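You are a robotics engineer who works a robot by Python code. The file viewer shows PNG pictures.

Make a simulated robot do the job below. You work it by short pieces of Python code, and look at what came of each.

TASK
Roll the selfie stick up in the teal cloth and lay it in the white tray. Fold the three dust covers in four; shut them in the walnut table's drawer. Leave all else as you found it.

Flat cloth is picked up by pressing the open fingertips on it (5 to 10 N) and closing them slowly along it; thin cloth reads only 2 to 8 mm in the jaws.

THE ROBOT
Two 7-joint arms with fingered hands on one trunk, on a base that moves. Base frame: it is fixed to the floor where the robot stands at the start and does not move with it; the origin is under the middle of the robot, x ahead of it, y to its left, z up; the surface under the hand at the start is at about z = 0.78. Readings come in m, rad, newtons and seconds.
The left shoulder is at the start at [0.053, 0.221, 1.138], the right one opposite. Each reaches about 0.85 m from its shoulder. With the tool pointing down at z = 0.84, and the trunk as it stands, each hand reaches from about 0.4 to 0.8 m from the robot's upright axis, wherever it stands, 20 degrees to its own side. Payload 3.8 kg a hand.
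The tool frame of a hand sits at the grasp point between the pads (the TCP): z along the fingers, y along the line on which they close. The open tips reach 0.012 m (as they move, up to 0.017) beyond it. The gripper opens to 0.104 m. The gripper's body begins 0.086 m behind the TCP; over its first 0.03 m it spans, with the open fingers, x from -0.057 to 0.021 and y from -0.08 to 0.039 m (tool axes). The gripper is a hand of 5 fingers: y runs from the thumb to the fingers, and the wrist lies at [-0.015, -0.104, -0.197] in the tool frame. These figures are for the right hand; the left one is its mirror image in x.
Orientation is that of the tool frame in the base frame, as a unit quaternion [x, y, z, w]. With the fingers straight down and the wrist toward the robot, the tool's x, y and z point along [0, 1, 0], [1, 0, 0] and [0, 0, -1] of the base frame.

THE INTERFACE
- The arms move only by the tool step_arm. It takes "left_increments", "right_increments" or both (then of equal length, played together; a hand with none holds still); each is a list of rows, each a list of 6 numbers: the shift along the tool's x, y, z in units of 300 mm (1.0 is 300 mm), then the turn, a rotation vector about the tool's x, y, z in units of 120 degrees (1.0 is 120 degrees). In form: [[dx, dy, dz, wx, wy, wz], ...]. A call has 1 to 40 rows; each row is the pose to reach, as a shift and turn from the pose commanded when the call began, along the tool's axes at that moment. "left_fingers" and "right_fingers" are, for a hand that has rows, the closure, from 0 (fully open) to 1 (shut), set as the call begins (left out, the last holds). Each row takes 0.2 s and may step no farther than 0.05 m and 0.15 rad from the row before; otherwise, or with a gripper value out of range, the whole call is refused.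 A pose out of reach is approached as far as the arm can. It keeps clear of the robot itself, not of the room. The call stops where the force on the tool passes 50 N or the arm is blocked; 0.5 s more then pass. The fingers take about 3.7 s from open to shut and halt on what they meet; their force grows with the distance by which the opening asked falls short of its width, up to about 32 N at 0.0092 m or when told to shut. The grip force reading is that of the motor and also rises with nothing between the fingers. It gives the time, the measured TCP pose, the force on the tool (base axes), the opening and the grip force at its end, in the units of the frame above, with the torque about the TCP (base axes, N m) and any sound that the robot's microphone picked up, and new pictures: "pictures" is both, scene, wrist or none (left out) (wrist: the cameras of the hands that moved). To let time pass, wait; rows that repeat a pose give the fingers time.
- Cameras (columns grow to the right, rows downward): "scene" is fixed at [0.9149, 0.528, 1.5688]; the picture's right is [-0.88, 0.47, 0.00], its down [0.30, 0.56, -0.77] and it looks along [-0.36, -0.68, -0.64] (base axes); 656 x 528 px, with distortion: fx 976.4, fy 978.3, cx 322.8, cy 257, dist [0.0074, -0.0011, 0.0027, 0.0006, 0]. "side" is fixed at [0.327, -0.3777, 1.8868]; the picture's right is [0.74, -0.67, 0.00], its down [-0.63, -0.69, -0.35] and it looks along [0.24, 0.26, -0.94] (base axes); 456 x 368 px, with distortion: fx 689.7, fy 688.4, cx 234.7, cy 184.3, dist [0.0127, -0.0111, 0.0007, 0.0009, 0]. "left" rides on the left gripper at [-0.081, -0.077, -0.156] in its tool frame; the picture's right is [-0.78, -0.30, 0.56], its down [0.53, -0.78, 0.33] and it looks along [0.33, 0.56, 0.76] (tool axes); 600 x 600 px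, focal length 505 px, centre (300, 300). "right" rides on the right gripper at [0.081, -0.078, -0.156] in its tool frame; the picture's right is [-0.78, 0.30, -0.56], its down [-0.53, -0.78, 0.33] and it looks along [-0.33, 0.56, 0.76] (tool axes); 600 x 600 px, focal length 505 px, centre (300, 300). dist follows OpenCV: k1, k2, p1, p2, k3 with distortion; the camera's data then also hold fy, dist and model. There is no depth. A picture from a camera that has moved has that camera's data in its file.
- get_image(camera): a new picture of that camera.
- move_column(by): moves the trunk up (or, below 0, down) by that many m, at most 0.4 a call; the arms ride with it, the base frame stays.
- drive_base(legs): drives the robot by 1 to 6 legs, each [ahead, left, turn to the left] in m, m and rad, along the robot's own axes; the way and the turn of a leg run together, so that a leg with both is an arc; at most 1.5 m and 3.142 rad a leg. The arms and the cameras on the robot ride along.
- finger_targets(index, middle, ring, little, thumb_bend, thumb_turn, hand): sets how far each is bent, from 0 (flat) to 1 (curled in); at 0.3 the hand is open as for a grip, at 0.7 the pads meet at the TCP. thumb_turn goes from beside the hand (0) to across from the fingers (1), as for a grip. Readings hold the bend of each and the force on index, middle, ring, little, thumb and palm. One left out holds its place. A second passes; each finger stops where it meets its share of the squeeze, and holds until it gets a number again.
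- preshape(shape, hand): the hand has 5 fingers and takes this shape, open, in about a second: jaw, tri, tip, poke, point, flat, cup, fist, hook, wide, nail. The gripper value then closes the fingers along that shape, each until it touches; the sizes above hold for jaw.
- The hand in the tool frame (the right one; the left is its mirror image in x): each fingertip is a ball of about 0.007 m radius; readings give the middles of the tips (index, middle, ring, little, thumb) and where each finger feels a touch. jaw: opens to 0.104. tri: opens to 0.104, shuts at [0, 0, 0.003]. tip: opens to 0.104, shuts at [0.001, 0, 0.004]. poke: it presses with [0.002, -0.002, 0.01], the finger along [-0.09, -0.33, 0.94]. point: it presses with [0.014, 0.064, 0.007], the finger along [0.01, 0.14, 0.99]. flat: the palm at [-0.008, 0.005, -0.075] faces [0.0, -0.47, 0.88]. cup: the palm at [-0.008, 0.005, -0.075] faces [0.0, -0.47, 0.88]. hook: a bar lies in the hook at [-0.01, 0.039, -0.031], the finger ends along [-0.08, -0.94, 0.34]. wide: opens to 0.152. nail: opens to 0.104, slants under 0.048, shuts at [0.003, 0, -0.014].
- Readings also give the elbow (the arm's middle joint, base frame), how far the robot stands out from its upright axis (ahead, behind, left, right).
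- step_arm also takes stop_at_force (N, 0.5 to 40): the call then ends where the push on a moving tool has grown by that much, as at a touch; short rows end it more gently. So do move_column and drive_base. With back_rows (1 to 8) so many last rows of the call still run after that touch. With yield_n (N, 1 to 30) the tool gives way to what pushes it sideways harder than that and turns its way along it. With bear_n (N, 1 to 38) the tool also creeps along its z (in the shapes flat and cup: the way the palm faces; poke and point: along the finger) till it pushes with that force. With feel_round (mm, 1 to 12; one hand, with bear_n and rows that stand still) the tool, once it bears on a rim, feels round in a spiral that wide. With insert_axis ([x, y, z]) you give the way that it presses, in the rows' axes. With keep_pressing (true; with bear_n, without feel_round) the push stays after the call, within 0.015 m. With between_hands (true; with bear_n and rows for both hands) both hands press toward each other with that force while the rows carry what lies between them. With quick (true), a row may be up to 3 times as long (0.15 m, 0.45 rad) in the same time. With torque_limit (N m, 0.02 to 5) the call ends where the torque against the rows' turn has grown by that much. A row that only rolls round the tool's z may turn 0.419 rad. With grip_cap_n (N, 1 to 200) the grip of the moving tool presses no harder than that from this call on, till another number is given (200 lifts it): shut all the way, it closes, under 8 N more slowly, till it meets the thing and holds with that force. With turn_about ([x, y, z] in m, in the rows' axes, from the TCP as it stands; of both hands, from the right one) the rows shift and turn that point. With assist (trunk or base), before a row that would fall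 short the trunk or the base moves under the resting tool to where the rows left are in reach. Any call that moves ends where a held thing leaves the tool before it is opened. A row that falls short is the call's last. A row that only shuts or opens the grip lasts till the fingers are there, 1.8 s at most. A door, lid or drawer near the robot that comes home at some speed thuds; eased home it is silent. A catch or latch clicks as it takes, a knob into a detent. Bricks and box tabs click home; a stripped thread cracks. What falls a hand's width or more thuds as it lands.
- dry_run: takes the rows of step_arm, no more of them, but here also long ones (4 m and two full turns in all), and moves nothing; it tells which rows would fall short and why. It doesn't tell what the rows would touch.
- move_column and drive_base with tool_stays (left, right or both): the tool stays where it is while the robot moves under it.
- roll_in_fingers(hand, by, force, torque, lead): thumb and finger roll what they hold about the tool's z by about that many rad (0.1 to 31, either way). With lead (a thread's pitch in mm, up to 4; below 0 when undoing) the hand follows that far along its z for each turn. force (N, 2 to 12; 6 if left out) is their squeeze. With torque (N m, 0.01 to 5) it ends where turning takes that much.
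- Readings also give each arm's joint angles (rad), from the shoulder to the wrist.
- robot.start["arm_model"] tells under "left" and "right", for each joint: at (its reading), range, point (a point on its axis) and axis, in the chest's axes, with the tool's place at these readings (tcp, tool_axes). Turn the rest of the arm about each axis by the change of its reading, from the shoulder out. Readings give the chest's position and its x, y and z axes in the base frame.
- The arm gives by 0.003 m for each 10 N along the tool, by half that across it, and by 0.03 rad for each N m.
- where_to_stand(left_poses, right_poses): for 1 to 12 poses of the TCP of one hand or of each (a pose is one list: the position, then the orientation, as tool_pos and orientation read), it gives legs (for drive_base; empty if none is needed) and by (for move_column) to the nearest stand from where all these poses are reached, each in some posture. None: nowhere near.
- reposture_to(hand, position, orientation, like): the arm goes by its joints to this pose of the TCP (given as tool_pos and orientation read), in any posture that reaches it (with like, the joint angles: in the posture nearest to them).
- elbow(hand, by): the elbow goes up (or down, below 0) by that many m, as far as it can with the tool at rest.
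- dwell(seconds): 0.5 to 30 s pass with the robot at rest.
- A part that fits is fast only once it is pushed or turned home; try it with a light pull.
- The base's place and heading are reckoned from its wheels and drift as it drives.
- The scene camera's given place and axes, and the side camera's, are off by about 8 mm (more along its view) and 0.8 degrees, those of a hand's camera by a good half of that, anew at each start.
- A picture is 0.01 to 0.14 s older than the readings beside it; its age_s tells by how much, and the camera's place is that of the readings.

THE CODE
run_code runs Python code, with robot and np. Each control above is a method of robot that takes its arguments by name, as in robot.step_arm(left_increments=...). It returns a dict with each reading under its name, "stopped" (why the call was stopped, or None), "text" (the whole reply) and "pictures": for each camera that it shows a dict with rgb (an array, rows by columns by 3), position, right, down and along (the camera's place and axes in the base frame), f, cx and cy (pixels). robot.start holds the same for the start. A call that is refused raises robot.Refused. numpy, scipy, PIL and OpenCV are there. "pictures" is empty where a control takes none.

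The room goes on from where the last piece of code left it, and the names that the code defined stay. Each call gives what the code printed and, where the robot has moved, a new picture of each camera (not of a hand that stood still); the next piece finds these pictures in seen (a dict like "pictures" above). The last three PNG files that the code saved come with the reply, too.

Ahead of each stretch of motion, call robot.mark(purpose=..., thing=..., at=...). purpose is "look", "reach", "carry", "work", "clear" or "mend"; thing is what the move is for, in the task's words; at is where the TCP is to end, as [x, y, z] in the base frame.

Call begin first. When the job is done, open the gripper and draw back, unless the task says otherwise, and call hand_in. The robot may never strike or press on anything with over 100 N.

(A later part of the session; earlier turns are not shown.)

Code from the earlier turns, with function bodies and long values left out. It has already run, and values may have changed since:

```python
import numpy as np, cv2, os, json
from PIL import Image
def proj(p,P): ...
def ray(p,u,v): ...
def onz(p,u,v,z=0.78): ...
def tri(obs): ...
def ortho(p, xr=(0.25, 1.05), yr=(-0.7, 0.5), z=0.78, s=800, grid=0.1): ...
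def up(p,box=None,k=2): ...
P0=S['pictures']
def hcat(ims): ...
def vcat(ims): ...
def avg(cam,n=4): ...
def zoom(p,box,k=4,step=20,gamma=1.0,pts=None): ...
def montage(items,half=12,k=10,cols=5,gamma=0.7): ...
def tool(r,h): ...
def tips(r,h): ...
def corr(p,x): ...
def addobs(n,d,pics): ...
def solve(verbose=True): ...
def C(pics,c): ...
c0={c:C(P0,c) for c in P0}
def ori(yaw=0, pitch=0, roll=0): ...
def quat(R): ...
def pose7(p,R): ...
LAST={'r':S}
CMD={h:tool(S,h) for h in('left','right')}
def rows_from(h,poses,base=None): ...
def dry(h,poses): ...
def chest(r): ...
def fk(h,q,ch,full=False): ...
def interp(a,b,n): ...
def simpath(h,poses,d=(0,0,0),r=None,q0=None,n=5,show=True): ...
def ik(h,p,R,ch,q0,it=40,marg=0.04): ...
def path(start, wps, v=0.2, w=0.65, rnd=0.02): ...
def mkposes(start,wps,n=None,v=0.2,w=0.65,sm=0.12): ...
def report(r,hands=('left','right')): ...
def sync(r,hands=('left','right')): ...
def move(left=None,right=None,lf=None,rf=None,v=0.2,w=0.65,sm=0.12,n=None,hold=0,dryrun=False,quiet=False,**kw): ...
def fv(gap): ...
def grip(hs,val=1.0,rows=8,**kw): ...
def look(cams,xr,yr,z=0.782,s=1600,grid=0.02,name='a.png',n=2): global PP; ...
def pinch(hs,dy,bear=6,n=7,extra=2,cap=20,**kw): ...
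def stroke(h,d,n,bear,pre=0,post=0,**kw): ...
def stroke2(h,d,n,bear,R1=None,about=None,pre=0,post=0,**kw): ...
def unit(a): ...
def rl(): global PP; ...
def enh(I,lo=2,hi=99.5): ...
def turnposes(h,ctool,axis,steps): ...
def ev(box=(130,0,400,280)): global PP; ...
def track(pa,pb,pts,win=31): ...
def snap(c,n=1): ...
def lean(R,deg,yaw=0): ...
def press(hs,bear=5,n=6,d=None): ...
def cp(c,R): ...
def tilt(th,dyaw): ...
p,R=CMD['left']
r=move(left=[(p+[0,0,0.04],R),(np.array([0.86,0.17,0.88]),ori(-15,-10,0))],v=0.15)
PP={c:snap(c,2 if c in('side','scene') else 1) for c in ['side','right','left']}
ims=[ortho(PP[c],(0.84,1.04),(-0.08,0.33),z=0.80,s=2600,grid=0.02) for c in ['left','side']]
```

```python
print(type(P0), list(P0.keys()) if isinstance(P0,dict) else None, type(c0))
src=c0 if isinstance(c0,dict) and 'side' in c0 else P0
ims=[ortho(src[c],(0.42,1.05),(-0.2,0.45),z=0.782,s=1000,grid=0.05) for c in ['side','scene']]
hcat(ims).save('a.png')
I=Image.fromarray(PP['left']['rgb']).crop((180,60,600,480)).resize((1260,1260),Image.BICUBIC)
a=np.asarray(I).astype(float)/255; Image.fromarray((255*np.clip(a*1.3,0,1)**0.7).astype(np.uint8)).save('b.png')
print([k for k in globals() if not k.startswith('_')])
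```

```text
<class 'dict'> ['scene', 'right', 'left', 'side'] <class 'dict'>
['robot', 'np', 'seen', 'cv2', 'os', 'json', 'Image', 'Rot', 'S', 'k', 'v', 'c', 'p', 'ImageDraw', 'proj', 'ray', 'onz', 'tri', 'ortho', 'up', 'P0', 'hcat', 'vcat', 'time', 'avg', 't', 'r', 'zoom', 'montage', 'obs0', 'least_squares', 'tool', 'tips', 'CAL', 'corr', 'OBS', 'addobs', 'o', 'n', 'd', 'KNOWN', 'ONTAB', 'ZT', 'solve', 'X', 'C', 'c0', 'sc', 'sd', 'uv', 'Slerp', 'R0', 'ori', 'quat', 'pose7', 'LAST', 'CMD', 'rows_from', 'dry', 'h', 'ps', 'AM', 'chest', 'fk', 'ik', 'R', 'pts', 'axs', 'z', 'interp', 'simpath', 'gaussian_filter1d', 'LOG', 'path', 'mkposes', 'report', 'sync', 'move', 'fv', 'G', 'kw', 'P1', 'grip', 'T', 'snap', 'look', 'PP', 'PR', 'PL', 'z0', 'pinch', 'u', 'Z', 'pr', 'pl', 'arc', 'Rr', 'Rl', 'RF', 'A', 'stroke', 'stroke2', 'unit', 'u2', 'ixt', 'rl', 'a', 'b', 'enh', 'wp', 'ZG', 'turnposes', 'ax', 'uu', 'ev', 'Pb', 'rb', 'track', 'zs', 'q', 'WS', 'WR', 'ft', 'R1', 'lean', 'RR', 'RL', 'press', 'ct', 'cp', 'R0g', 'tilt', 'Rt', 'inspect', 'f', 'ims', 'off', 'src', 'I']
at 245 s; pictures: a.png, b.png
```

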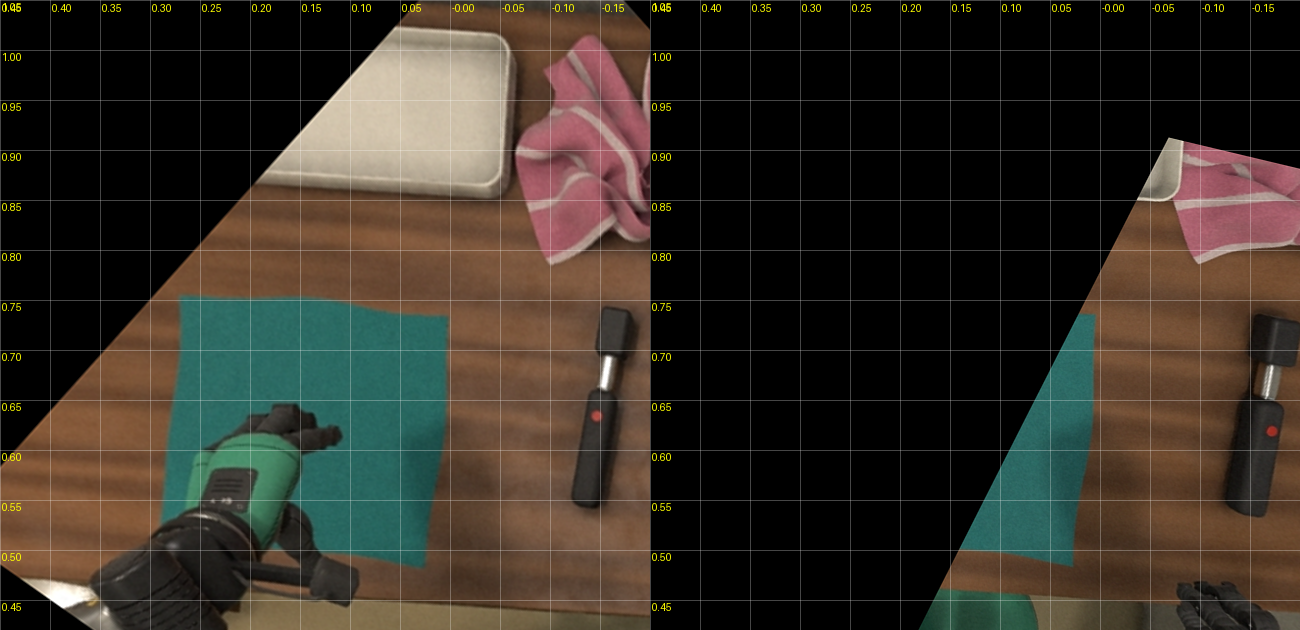

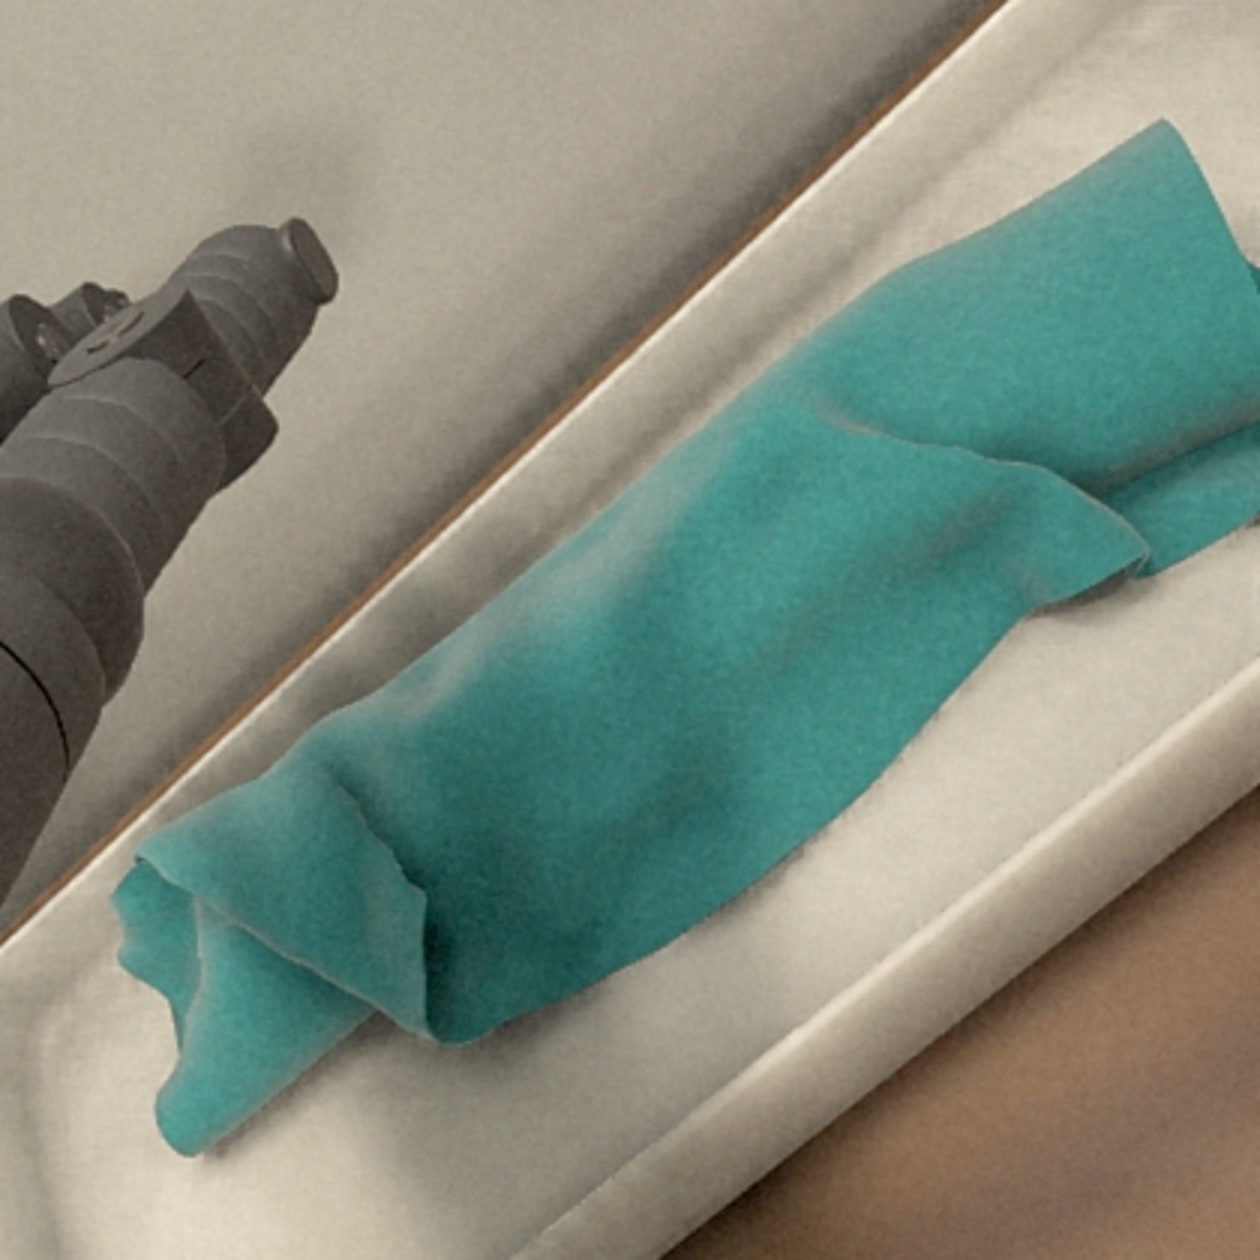

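```python
for pit in (-5,-10,-15,-20):
    R=ori(-12,pit,0); p=np.array([0.957,0.125,0.80])
    w=robot.where_to_stand(left_poses=[pose7(p,R)])
    print(pit,{k:w[k] for k in w if k in('legs','by')}, w['text'][:300])
```

```text
-5 {'legs': [[0.075, 0.0, 0.0]], 'by': -0.2} legs: [[0.075, 0.0, 0.0]]
by: -0.2
-10 {'legs': [[0.075, 0.0, 0.0]], 'by': -0.2} legs: [[0.075, 0.0, 0.0]]
by: -0.2
-15 {'legs': [[0.075, 0.0, 0.0]], 'by': -0.1} legs: [[0.075, 0.0, 0.0]]
by: -0.1
-20 {'legs': [[0.075, 0.0, 0.0]], 'by': -0.1} legs: [[0.075, 0.0, 0.0]]
by: -0.1
at 245 s; pictures: scene, side
```

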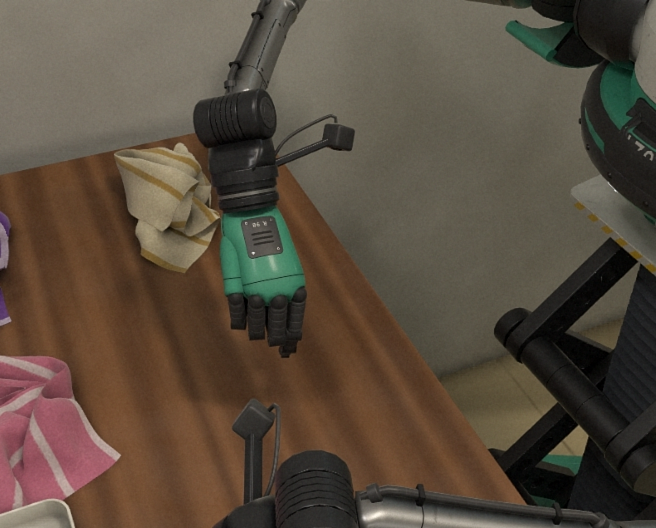

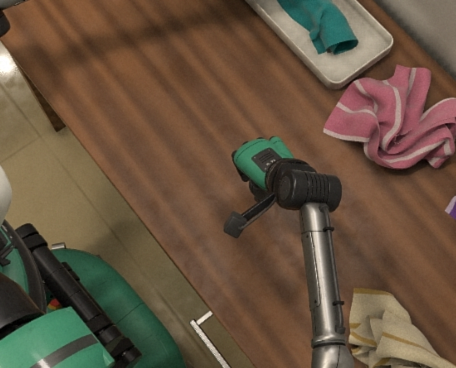

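```python
for pit in (-10,-15,-20,-25):
    R=ori(-12,pit,0); p=np.array([0.957,0.125,0.80])
    print(pit,dry('left',[(p+[0,0,0.05],R),(p,R),(p+[0,0,0.07],R)]).split('fingertips')[0][:700]); print()
```

```text
-10 left hand would fall short: row 1, 2, 3 (row 1: the arm is stretched; short by 0.019 m and 0.0 rad; the last pose is in reach with the trunk moved by -0.15 m; with assist the robot looks for a place from which the rows are in reach)
left 

-15 left hand would fall short: row 1, 2, 3 (row 1: the arm is stretched; short by 0.006 m and 0.0 rad; another posture of the arm reaches the last pose; with assist the robot looks for a place from which the rows are in reach)
left 

-20 left hand would fall short: row 2 (row 2: the arm is stretched; short by 0.023 m and 0.0 rad; another posture of the arm reaches the last pose; with assist the robot looks for a place from which the rows are in reach)
left 

-25 every row is in reach
left
at 245 s; pictures: scene, side
```

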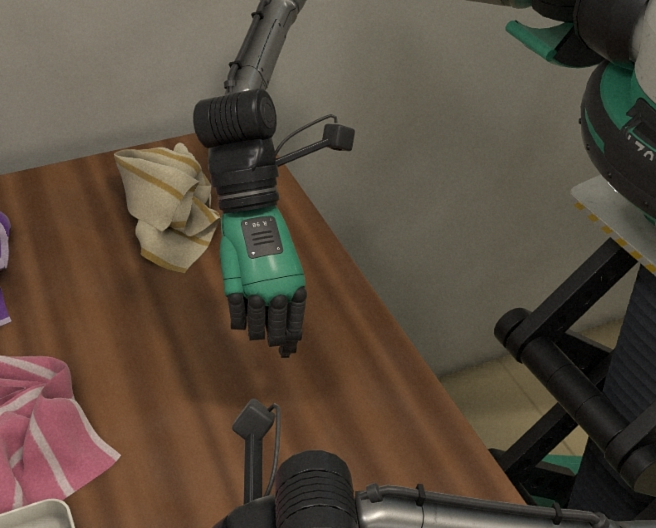

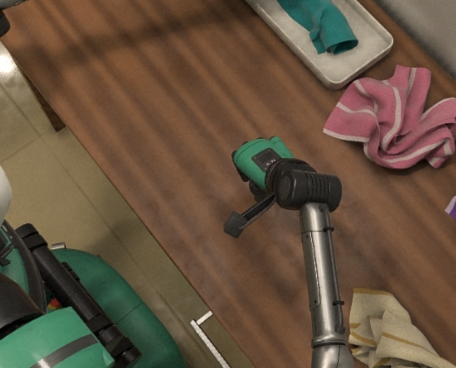

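```python
robot.mark(purpose='reach',thing='teal cloth roll (flap lies loose)',at=[0.957,0.125,0.80])
r=robot.preshape(shape='jaw',hand='left'); print(r['stopped'])
r=robot.drive_base(legs=[[0.05,0,0]]); LAST['r']=r; sync(r); print(r['stopped'],r['robot x, y, heading']); report(r,['left','right'])
if r['stopped'] is None:
    R=ori(-12,-8,0)
    print(dry('left',[(np.array([0.955,0.125,0.85]),R),(np.array([0.955,0.125,0.80]),R),(np.array([0.965,0.125,0.87]),ori(-8,-15,0))]).split('fingertips')[0])
    r=move(left=[(np.array([0.955,0.125,0.845]),R)],lf=fv(0.048),v=0.1,n=8)
    print(tips(r,'left'))
PP={c:snap(c,2 if c in('side','scene') else 1) for c in ['side','right','left']}
ims=[ortho(PP[c],(0.84,1.04),(-0.08,0.33),z=0.80,s=2600,grid=0.02) for c in ['left','side']]
vcat(ims).save('b.png')
```

```text
None
None [0.1983, 0.0026, -0.005]
t=247.5 stopped: None []
  left [0.9113 0.1698 0.8762] ypr [-15.   -9.6  -0.1] F [0.2, -0.3, 0.1] gap 0.096 grip 0.1 ff [0.1, 0.0, 0.1, 0.1, 0.0, 0.0] q [ 1.09  0.48 -0.73  1.24  0.71 -1.    0.2 ] elb [0.48 0.34 1.  ]
  right [ 0.6503 -0.1103  0.8594] ypr [80.1 -0.1  0. ] F [0.3, -0.1, 0.1] gap 0.0246 grip 0.0 ff [0.1, 0.1, 0.1, 0.0, 0.1, 0.0] q [ 1.49  1.02 -1.53  1.92  1.77 -0.91 -0.64] elb [ 0.42 -0.45  1.1 ]
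every row is in reach
left 
t=249.9 stopped: None []
  left [0.9541 0.1253 0.8459] ypr [-11.9  -8.1  -0.2] F [0.3, -0.1, 0.2] gap 0.0473 grip 0.1 ff [0.0, 0.0, 0.0, 0.1, 0.1, 0.1] q [ 1.22  0.23 -0.78  0.83  0.63 -0.88  0.2 ] elb [0.51 0.27 1.02]
[[0.9828 0.1128 0.846 ]
 [0.9873 0.1303 0.8468]
 [0.991  0.1454 0.851 ]
 [0.9941 0.159  0.8627]
 [0.9229 0.1312 0.8385]]
at 250 s; pictures: scene, right, left, side, b.png
```

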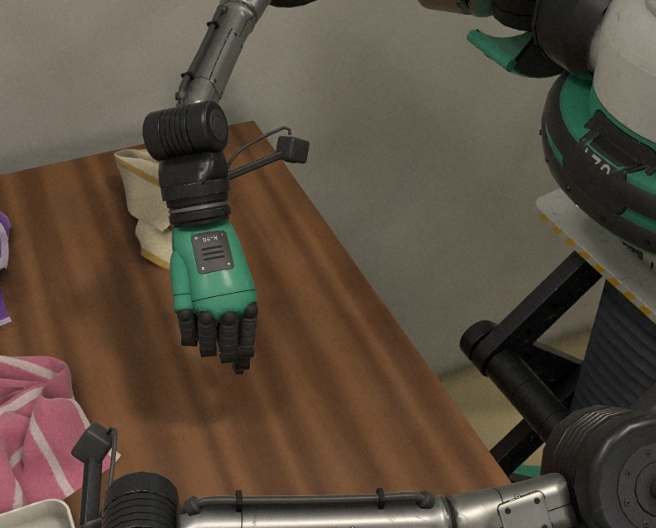

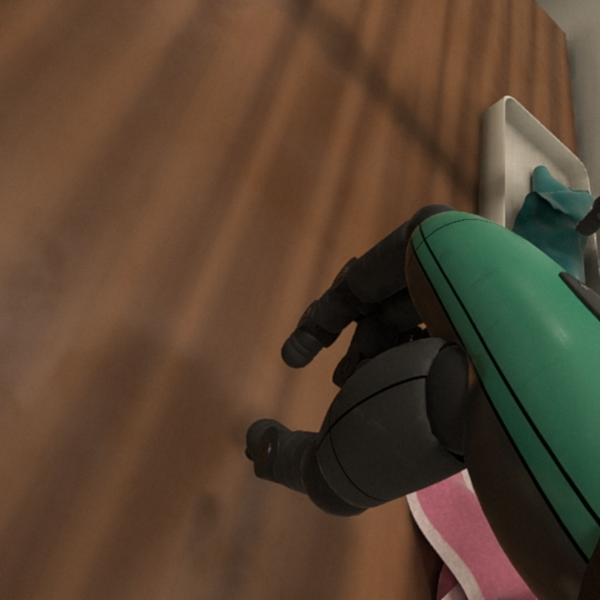

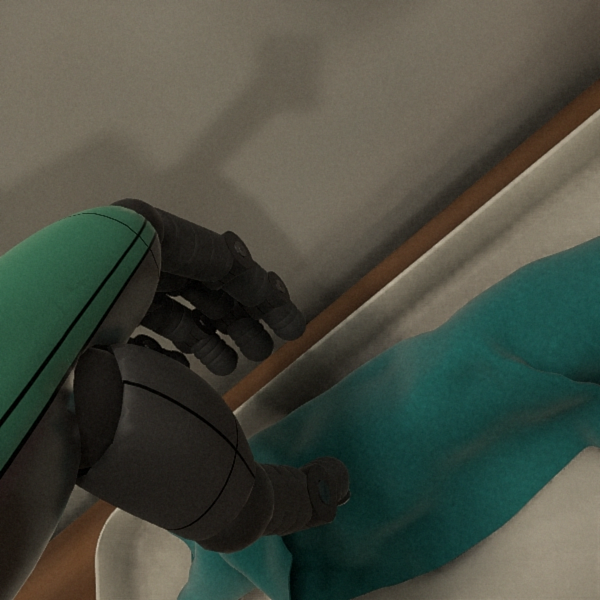

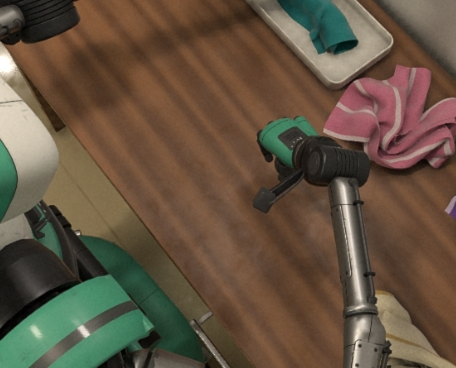

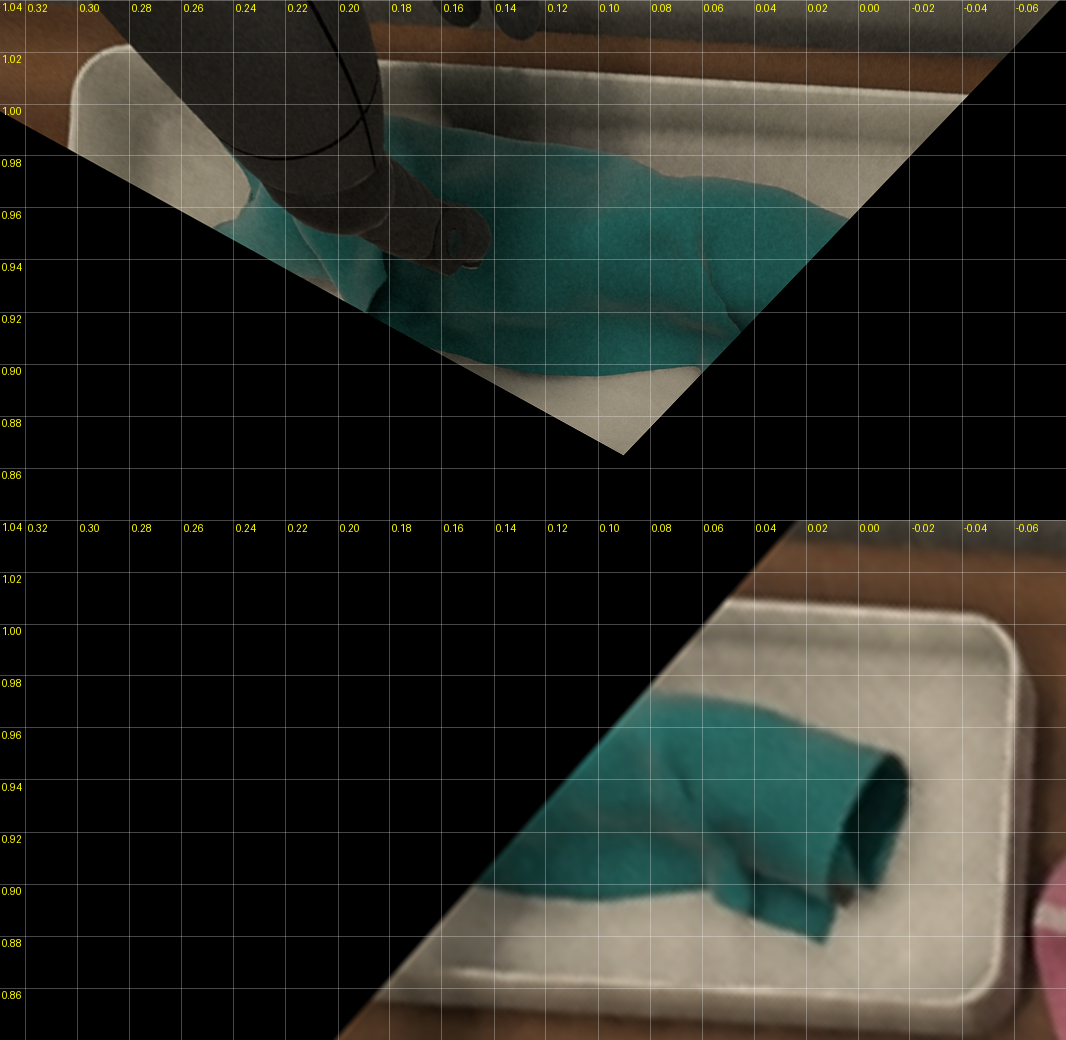

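```python
R=ori(-12,-6,0)
r=move(left=[(np.array([0.961,0.125,0.826]),R)],lf=fv(0.042),v=0.08,quiet=True)
r=move(left=[(np.array([0.961,0.125,0.795]),R)],v=0.04,stop_at_force=3)
print(tips(r,'left'),r.get('left_touch'),r['left_moment'])
```

```text
t=252.2 stopped: stopped in row 3 (left hand): the force on the tool changed by as much as was asked; the commanded pose now lies on the row's line, as far along as the tool got []
  left [0.9602 0.1243 0.8198] ypr [-12.1  -6.   -0.2] F [0.1, -0.4, 0.7] gap 0.0432 grip 0.1 ff [0.1, 0.0, 0.0, 0.0, 0.0, 0.0] q [ 1.26  0.15 -0.77  0.63  0.66 -0.82  0.11] elb [0.52 0.24 1.03]
[[0.9869 0.1133 0.8181]
 [0.99   0.1286 0.8185]
 [0.9942 0.1443 0.8223]
 [0.9965 0.1597 0.8344]
 [0.9319 0.13   0.8132]] None [0.04, 0.07, 0.03]
at 252 s; pictures: scene, left, side
```

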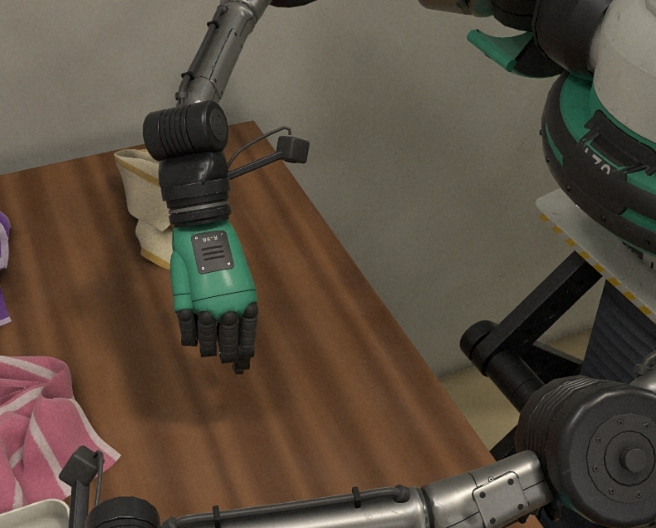

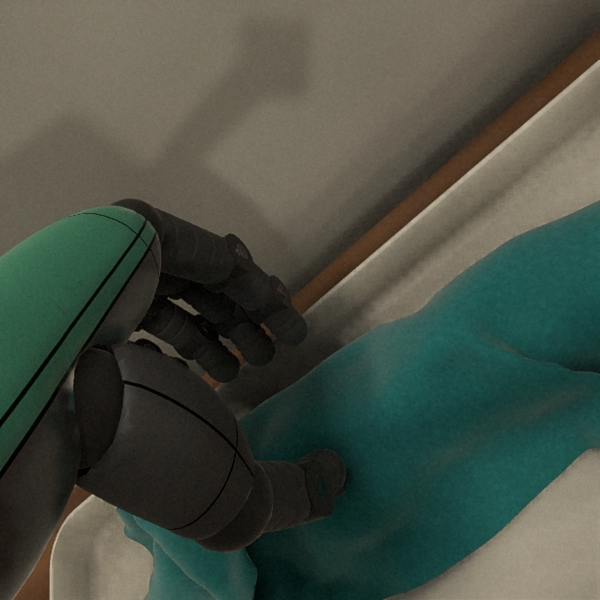

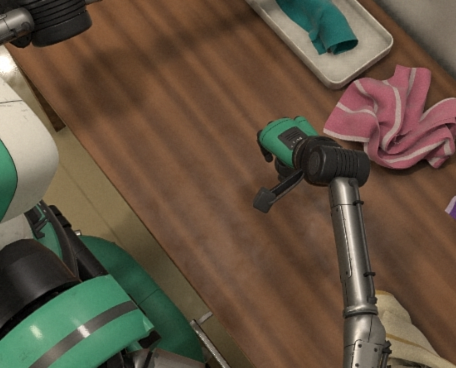

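```python
sync(r,['left'])
robot.mark(purpose='mend',thing='teal cloth roll (too slack)',at=[0.939,0.125,0.80])
R=ori(-12,-5,0)
r=move(left=[(np.array([0.955,0.125,0.826]),R),(np.array([0.939,0.126,0.824]),R)],lf=fv(0.047),v=0.06,quiet=True)
r=move(left=[(np.array([0.939,0.126,0.793]),R)],v=0.04,stop_at_force=3)
print(tips(r,'left'),r.get('left_touch'),r['left_moment'])
```

```text
t=255.0 stopped: None []
  left [0.9392 0.1266 0.7931] ypr [-12.1  -5.    0.1] F [0.1, -0.6, 1.1] gap 0.0473 grip 0.0 ff [0.0, 0.0, 0.0, 0.0, 0.0, 0.1] q [ 1.17  0.2  -0.78  0.76  0.62 -0.84  0.18] elb [0.51 0.26 1.  ]
[[0.968  0.1145 0.7916]
 [0.9717 0.1305 0.7916]
 [0.9749 0.1466 0.7964]
 [0.9787 0.1622 0.8075]
 [0.9076 0.1336 0.7873]] None [0.06, 0.06, 0.05]
at 255 s; pictures: scene, left, side
```

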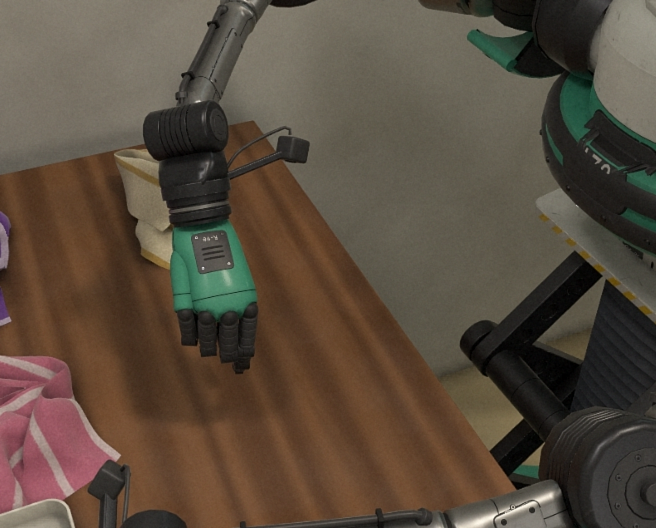

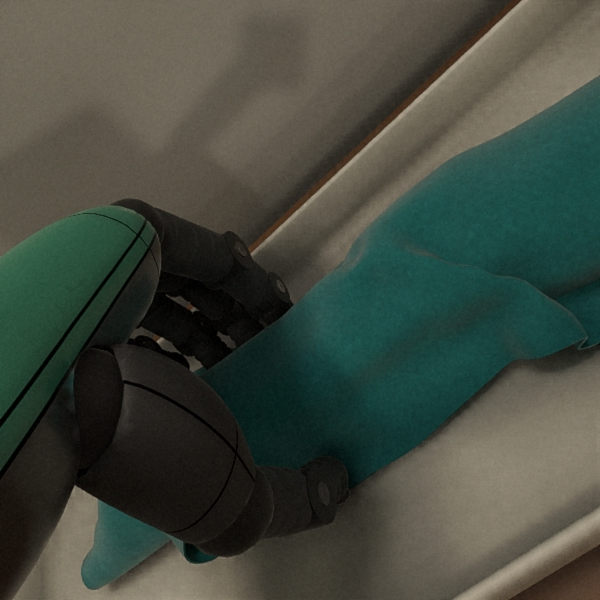

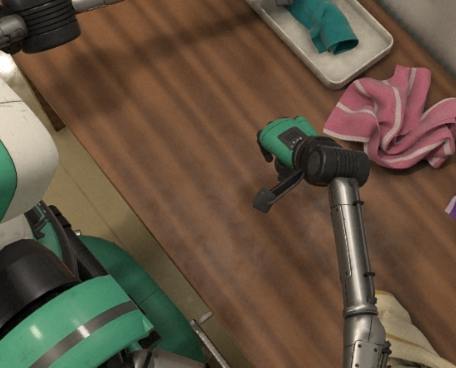

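```python
p,R=CMD['left']
r=move(left=[(p+[0,0,0.002],R)],lf=1.0,n=2,hold=7,grip_cap_n=18)
print(tips(r,'left'),r.get('left_touch'),r['left_moment'])
```

```text
t=257.4 stopped: None []
  left [0.9391 0.1266 0.7957] ypr [-12.1  -5.    0.1] F [-0.7, 0.1, 2.8] gap 0.02 grip 13.4 ff [0.6, 1.2, 0.1, 0.0, 0.7, 0.1] q [ 1.17  0.2  -0.78  0.77  0.62 -0.85  0.18] elb [0.51 0.26 1.  ]
[[0.9536 0.1177 0.7933]
 [0.9531 0.1347 0.7914]
 [0.9526 0.1521 0.7959]
 [0.9541 0.1656 0.8079]
 [0.9107 0.1304 0.7891]] [[-0.0069, 0.0107, 0.0034], [0.0097, 0.0063, 0.0055], None, None, [0.0, -0.0213, 0.0042]] [0.06, 0.11, 0.03]
at 258 s; pictures: scene, left, side
```

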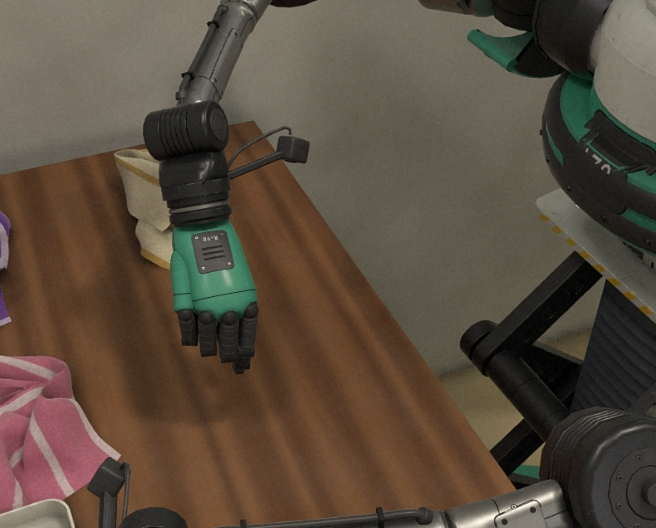

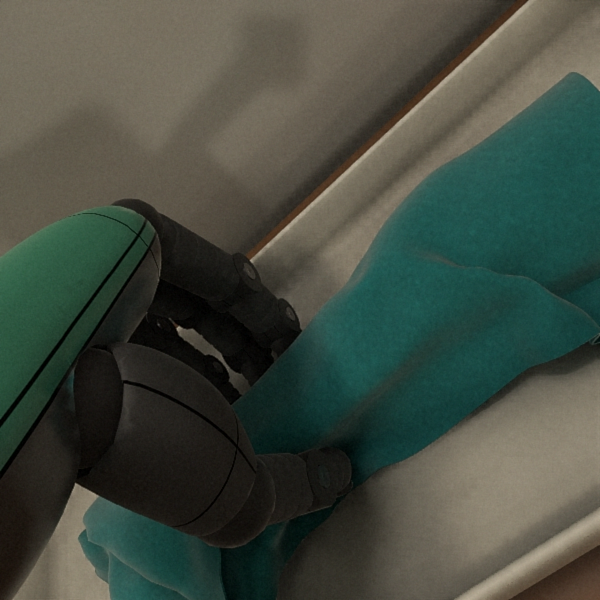

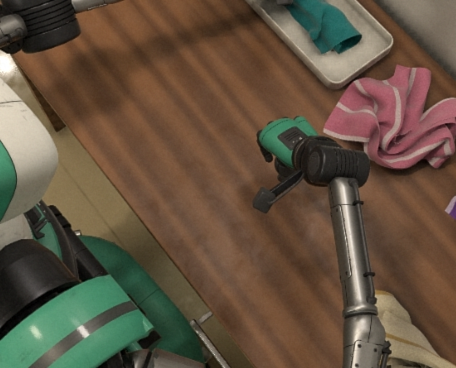

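```python
p,R=CMD['left']
robot.mark(purpose='mend',thing='teal cloth roll to the table',at=[0.65,0.10,0.80])
print(dry('left',[(p+[0,0,0.06],R),(np.array([0.70,0.11,0.85]),ori(-12,-5,0)),(np.array([0.65,0.11,0.795]),ori(-12,-5,0))]).split('fingertips')[0])
r=move(left=[(p+[0,0,0.03],R),(p+[-0.02,0,0.065],R),(np.array([0.78,0.115,0.86]),R),(np.array([0.70,0.11,0.845]),R)],v=0.15)
print(tips(r,'left'),r.get('left_touch'),r['left_moment'])
PP={c:snap(c,2 if c in('side','scene') else 1) for c in ['side','right','left','scene']}
hcat([Image.fromarray(PP['side']['rgb']).crop((120,0,330,160)).resize((1050,800),Image.BICUBIC),Image.fromarray(PP['right']['rgb']).crop((200,50,600,450)).resize((800,800),Image.BICUBIC)]).save('a.png')
```

```text
every row is in reach
left 
t=260.4 stopped: None []
  left [0.7003 0.1103 0.845 ] ypr [-11.9  -5.1  -0. ] F [0.3, -0.4, -1.1] gap 0.0116 grip 18.4 ff [1.2, 1.9, 0.4, 0.1, 2.3, 0.0] q [ 0.67  0.72 -0.76  2.11  0.43 -1.34  0.74] elb [0.38 0.4  0.95]
[[0.7159 0.1012 0.8413]
 [0.7151 0.1194 0.8393]
 [0.7134 0.136  0.8444]
 [0.7126 0.1521 0.8575]
 [0.6735 0.1102 0.8394]] [[-0.0072, 0.011, 0.0048], [0.0097, 0.0061, 0.0067], [0.0264, 0.0018, 0.001], None, [-0.0043, -0.0215, 0.0044]] [0.07, 0.05, 0.04]
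at 260 s; pictures: scene, left, side, a.png
```

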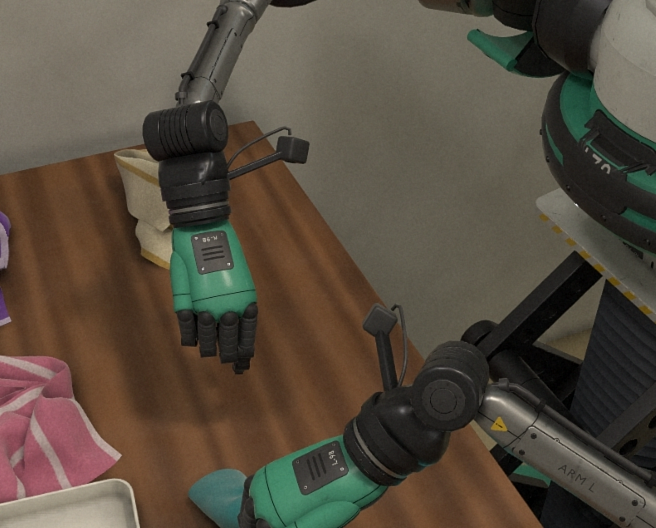

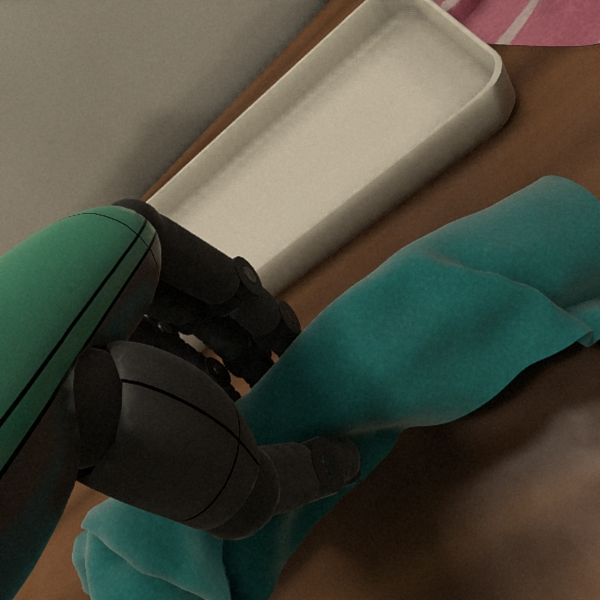

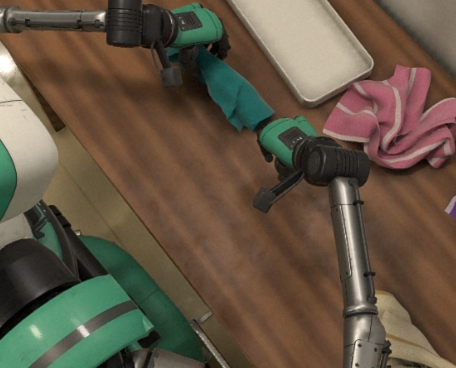

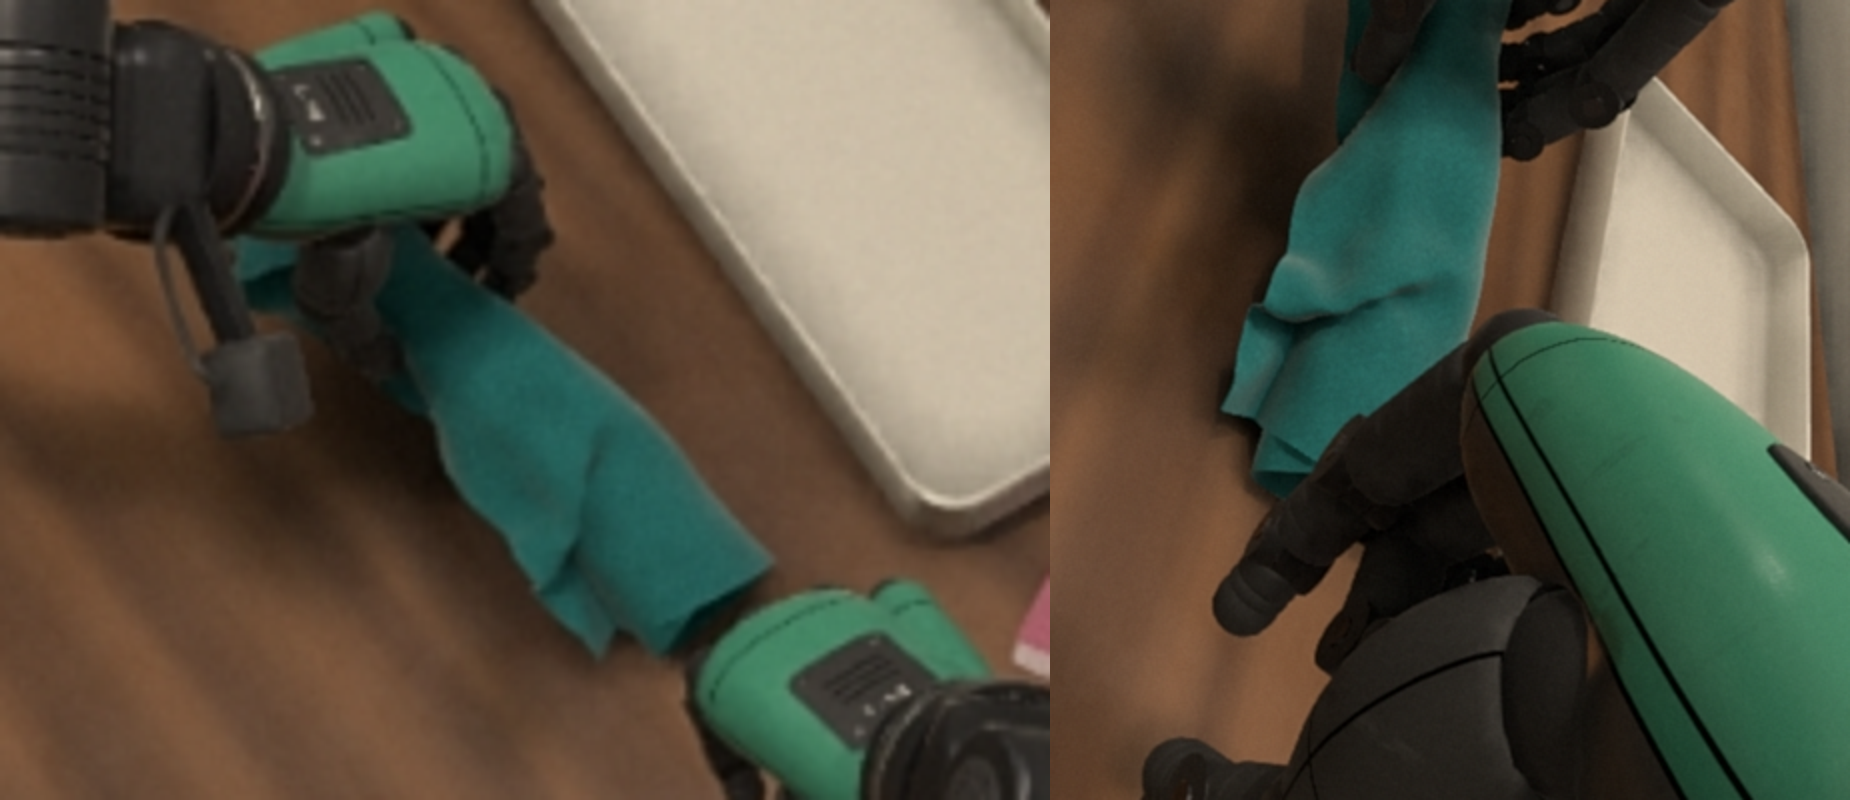

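```python
R=ori(-17,-5,0)
r=move(left=[(np.array([0.66,0.11,0.83]),R),(np.array([0.648,0.11,0.808]),R)],v=0.1,quiet=True)
r=move(left=[(np.array([0.650,0.11,0.787]),R)],v=0.03,stop_at_force=3)
sync(r,['left'])
print(tips(r,'left'),r.get('left_touch'),r['left_moment'])
look(['side','scene','right','left'],(0.55,0.80),(-0.08,0.30),z=0.795,s=2000,grid=0.02)
```

```text
t=263.3 stopped: stopped in row 3 (left hand): the force on the tool changed by as much as was asked; the commanded pose now lies on the row's line, as far along as the tool got []
  left [0.6486 0.1104 0.8069] ypr [-17.   -4.8   0.1] F [-2.3, -0.1, -1.2] gap 0.0116 grip 18.3 ff [0.4, 0.4, 0.1, 0.0, 5.3, 0.0] q [ 0.51  0.83 -0.78  2.23  0.37 -1.22  0.75] elb [0.34 0.42 0.95]
[[0.6634 0.0999 0.8031]
 [0.6641 0.1182 0.8012]
 [0.6639 0.1349 0.8063]
 [0.6646 0.1509 0.8195]
 [0.6208 0.1118 0.8006]] [[-0.0072, 0.0119, 0.0052], [0.0106, 0.006, 0.0072], None, None, [-0.0051, -0.0214, 0.0036]] [0.05, -0.03, 0.04]
at 264 s; pictures: scene, left, side, a.png
```

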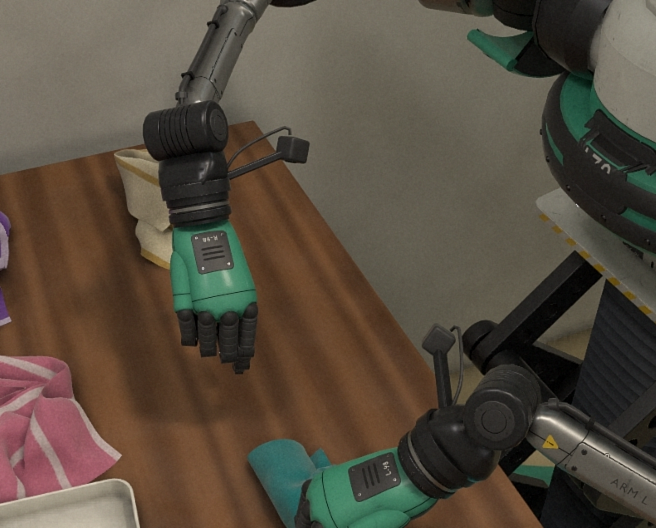

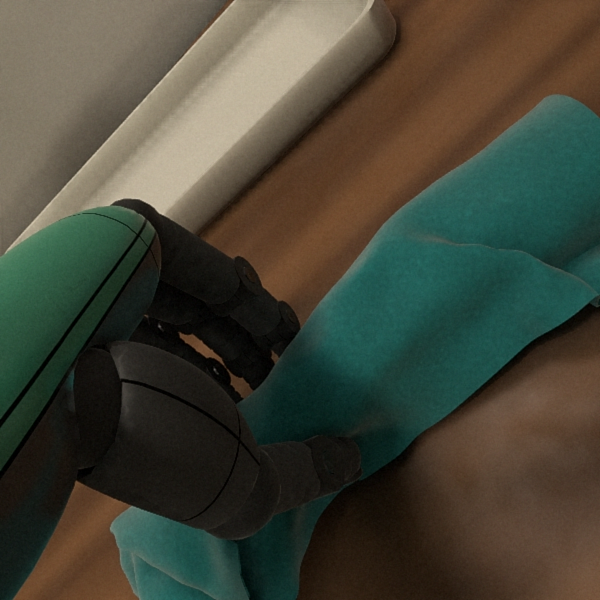

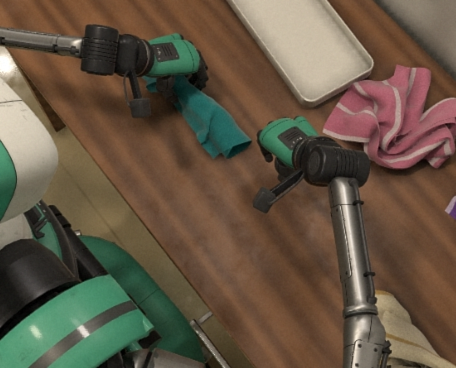

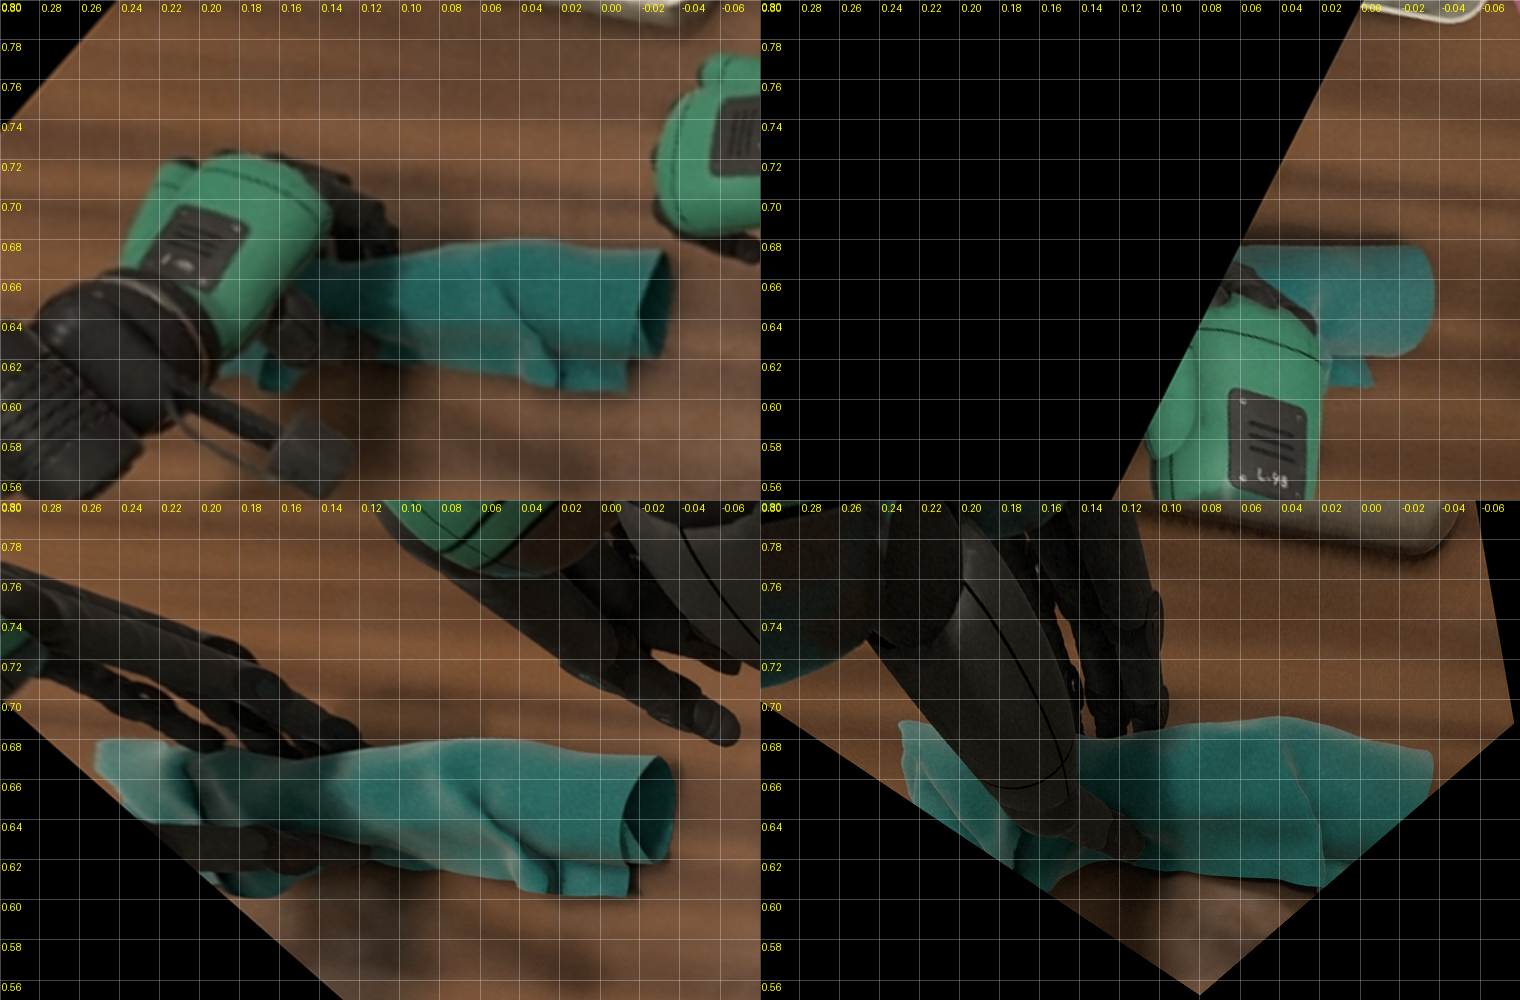

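```python
p,R=CMD['left']
r=move(left=[(np.array([0.646,0.11,0.789]),R)],v=0.03,stop_at_force=5)
sync(r,['left'])
print(tips(r,'left'),r.get('left_touch'),r['left_moment'])
```

```text
t=265.5 stopped: stopped in row 3 (left hand): the force on the tool changed by as much as was asked; the commanded pose now lies on the row's line, as far along as the tool got []
  left [0.6482 0.11   0.8061] ypr [-17.   -4.7   0.1] F [0.2, -0.1, -0.2] gap 0.0113 grip 18.5 ff [1.0, 1.7, 0.4, 0.0, 3.7, 0.0] q [ 0.51  0.83 -0.78  2.23  0.37 -1.22  0.75] elb [0.34 0.42 0.95]
[[0.663  0.0995 0.8023]
 [0.6634 0.1172 0.8002]
 [0.6635 0.1345 0.8055]
 [0.6642 0.1505 0.8187]
 [0.6204 0.1114 0.7999]] [[-0.0071, 0.0114, 0.0055], [0.0101, 0.0063, 0.0074], [0.0261, 0.0003, 0.0006], None, [-0.0048, -0.0209, 0.0046]] [0.03, 0.05, 0.02]
at 265 s; pictures: scene, side
```

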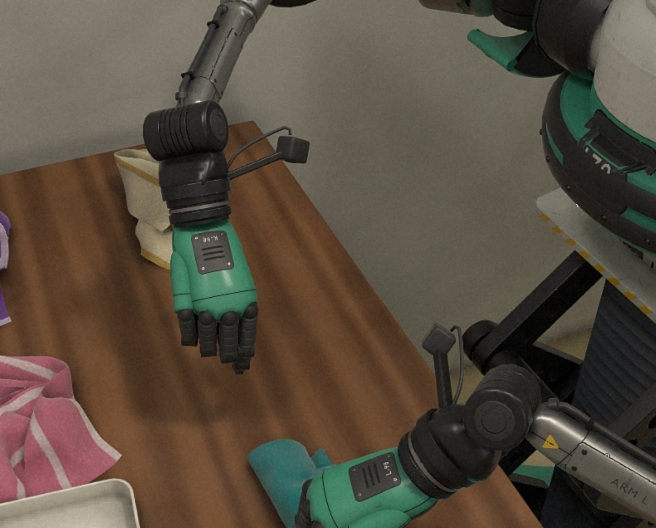

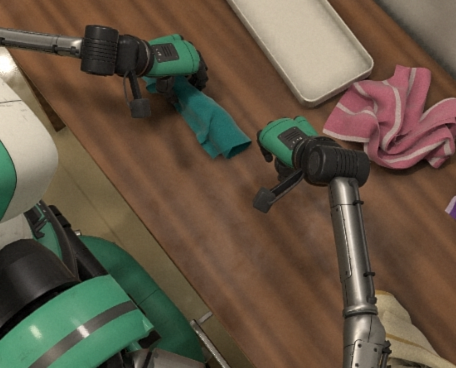

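```python
p,R=CMD['left']
robot.mark(purpose='mend',thing='teal cloth flap',at=[0.61,0.19,0.85])
r=grip(['left'],fv(0.05),rows=4)
print(dry('left',[(p+[0,0,0.04],R),(np.array([0.61,0.20,0.865]),ori(-80,0,0))]).split('fingertips')[0])
r=move(left=[(p+[0,0,0.04],R),(np.array([0.615,0.21,0.87]),ori(-80,0,0))],v=0.15)
look(['side','scene','right','left'],(0.55,0.80),(-0.08,0.30),z=0.79,s=2000,grid=0.02)
```

```text
t=267.0 stopped: None []
  left [0.6484 0.11   0.8058] ypr [-17.   -4.8   0.1] F [0.2, -0.3, 0.2] gap 0.0505 grip 0.1 ff [0.0, 0.0, 0.1, 0.0, 0.0, 0.0] q [ 0.51  0.83 -0.78  2.23  0.37 -1.22  0.75] elb [0.34 0.42 0.95]
every row is in reach
left 
t=269.8 stopped: None []
  left [0.6143 0.2103 0.8696] ypr [-80.   -0.4   0.2] F [0.2, -0.2, 0.4] gap 0.0505 grip 0.1 ff [0.1, 0.0, 0.0, 0.0, 0.0, 0.0] q [ 0.63  1.2  -0.56  2.03  1.72 -1.2  -0.83] elb [0.33 0.49 1.04]
at 270 s; pictures: scene, left, side, a.png
```

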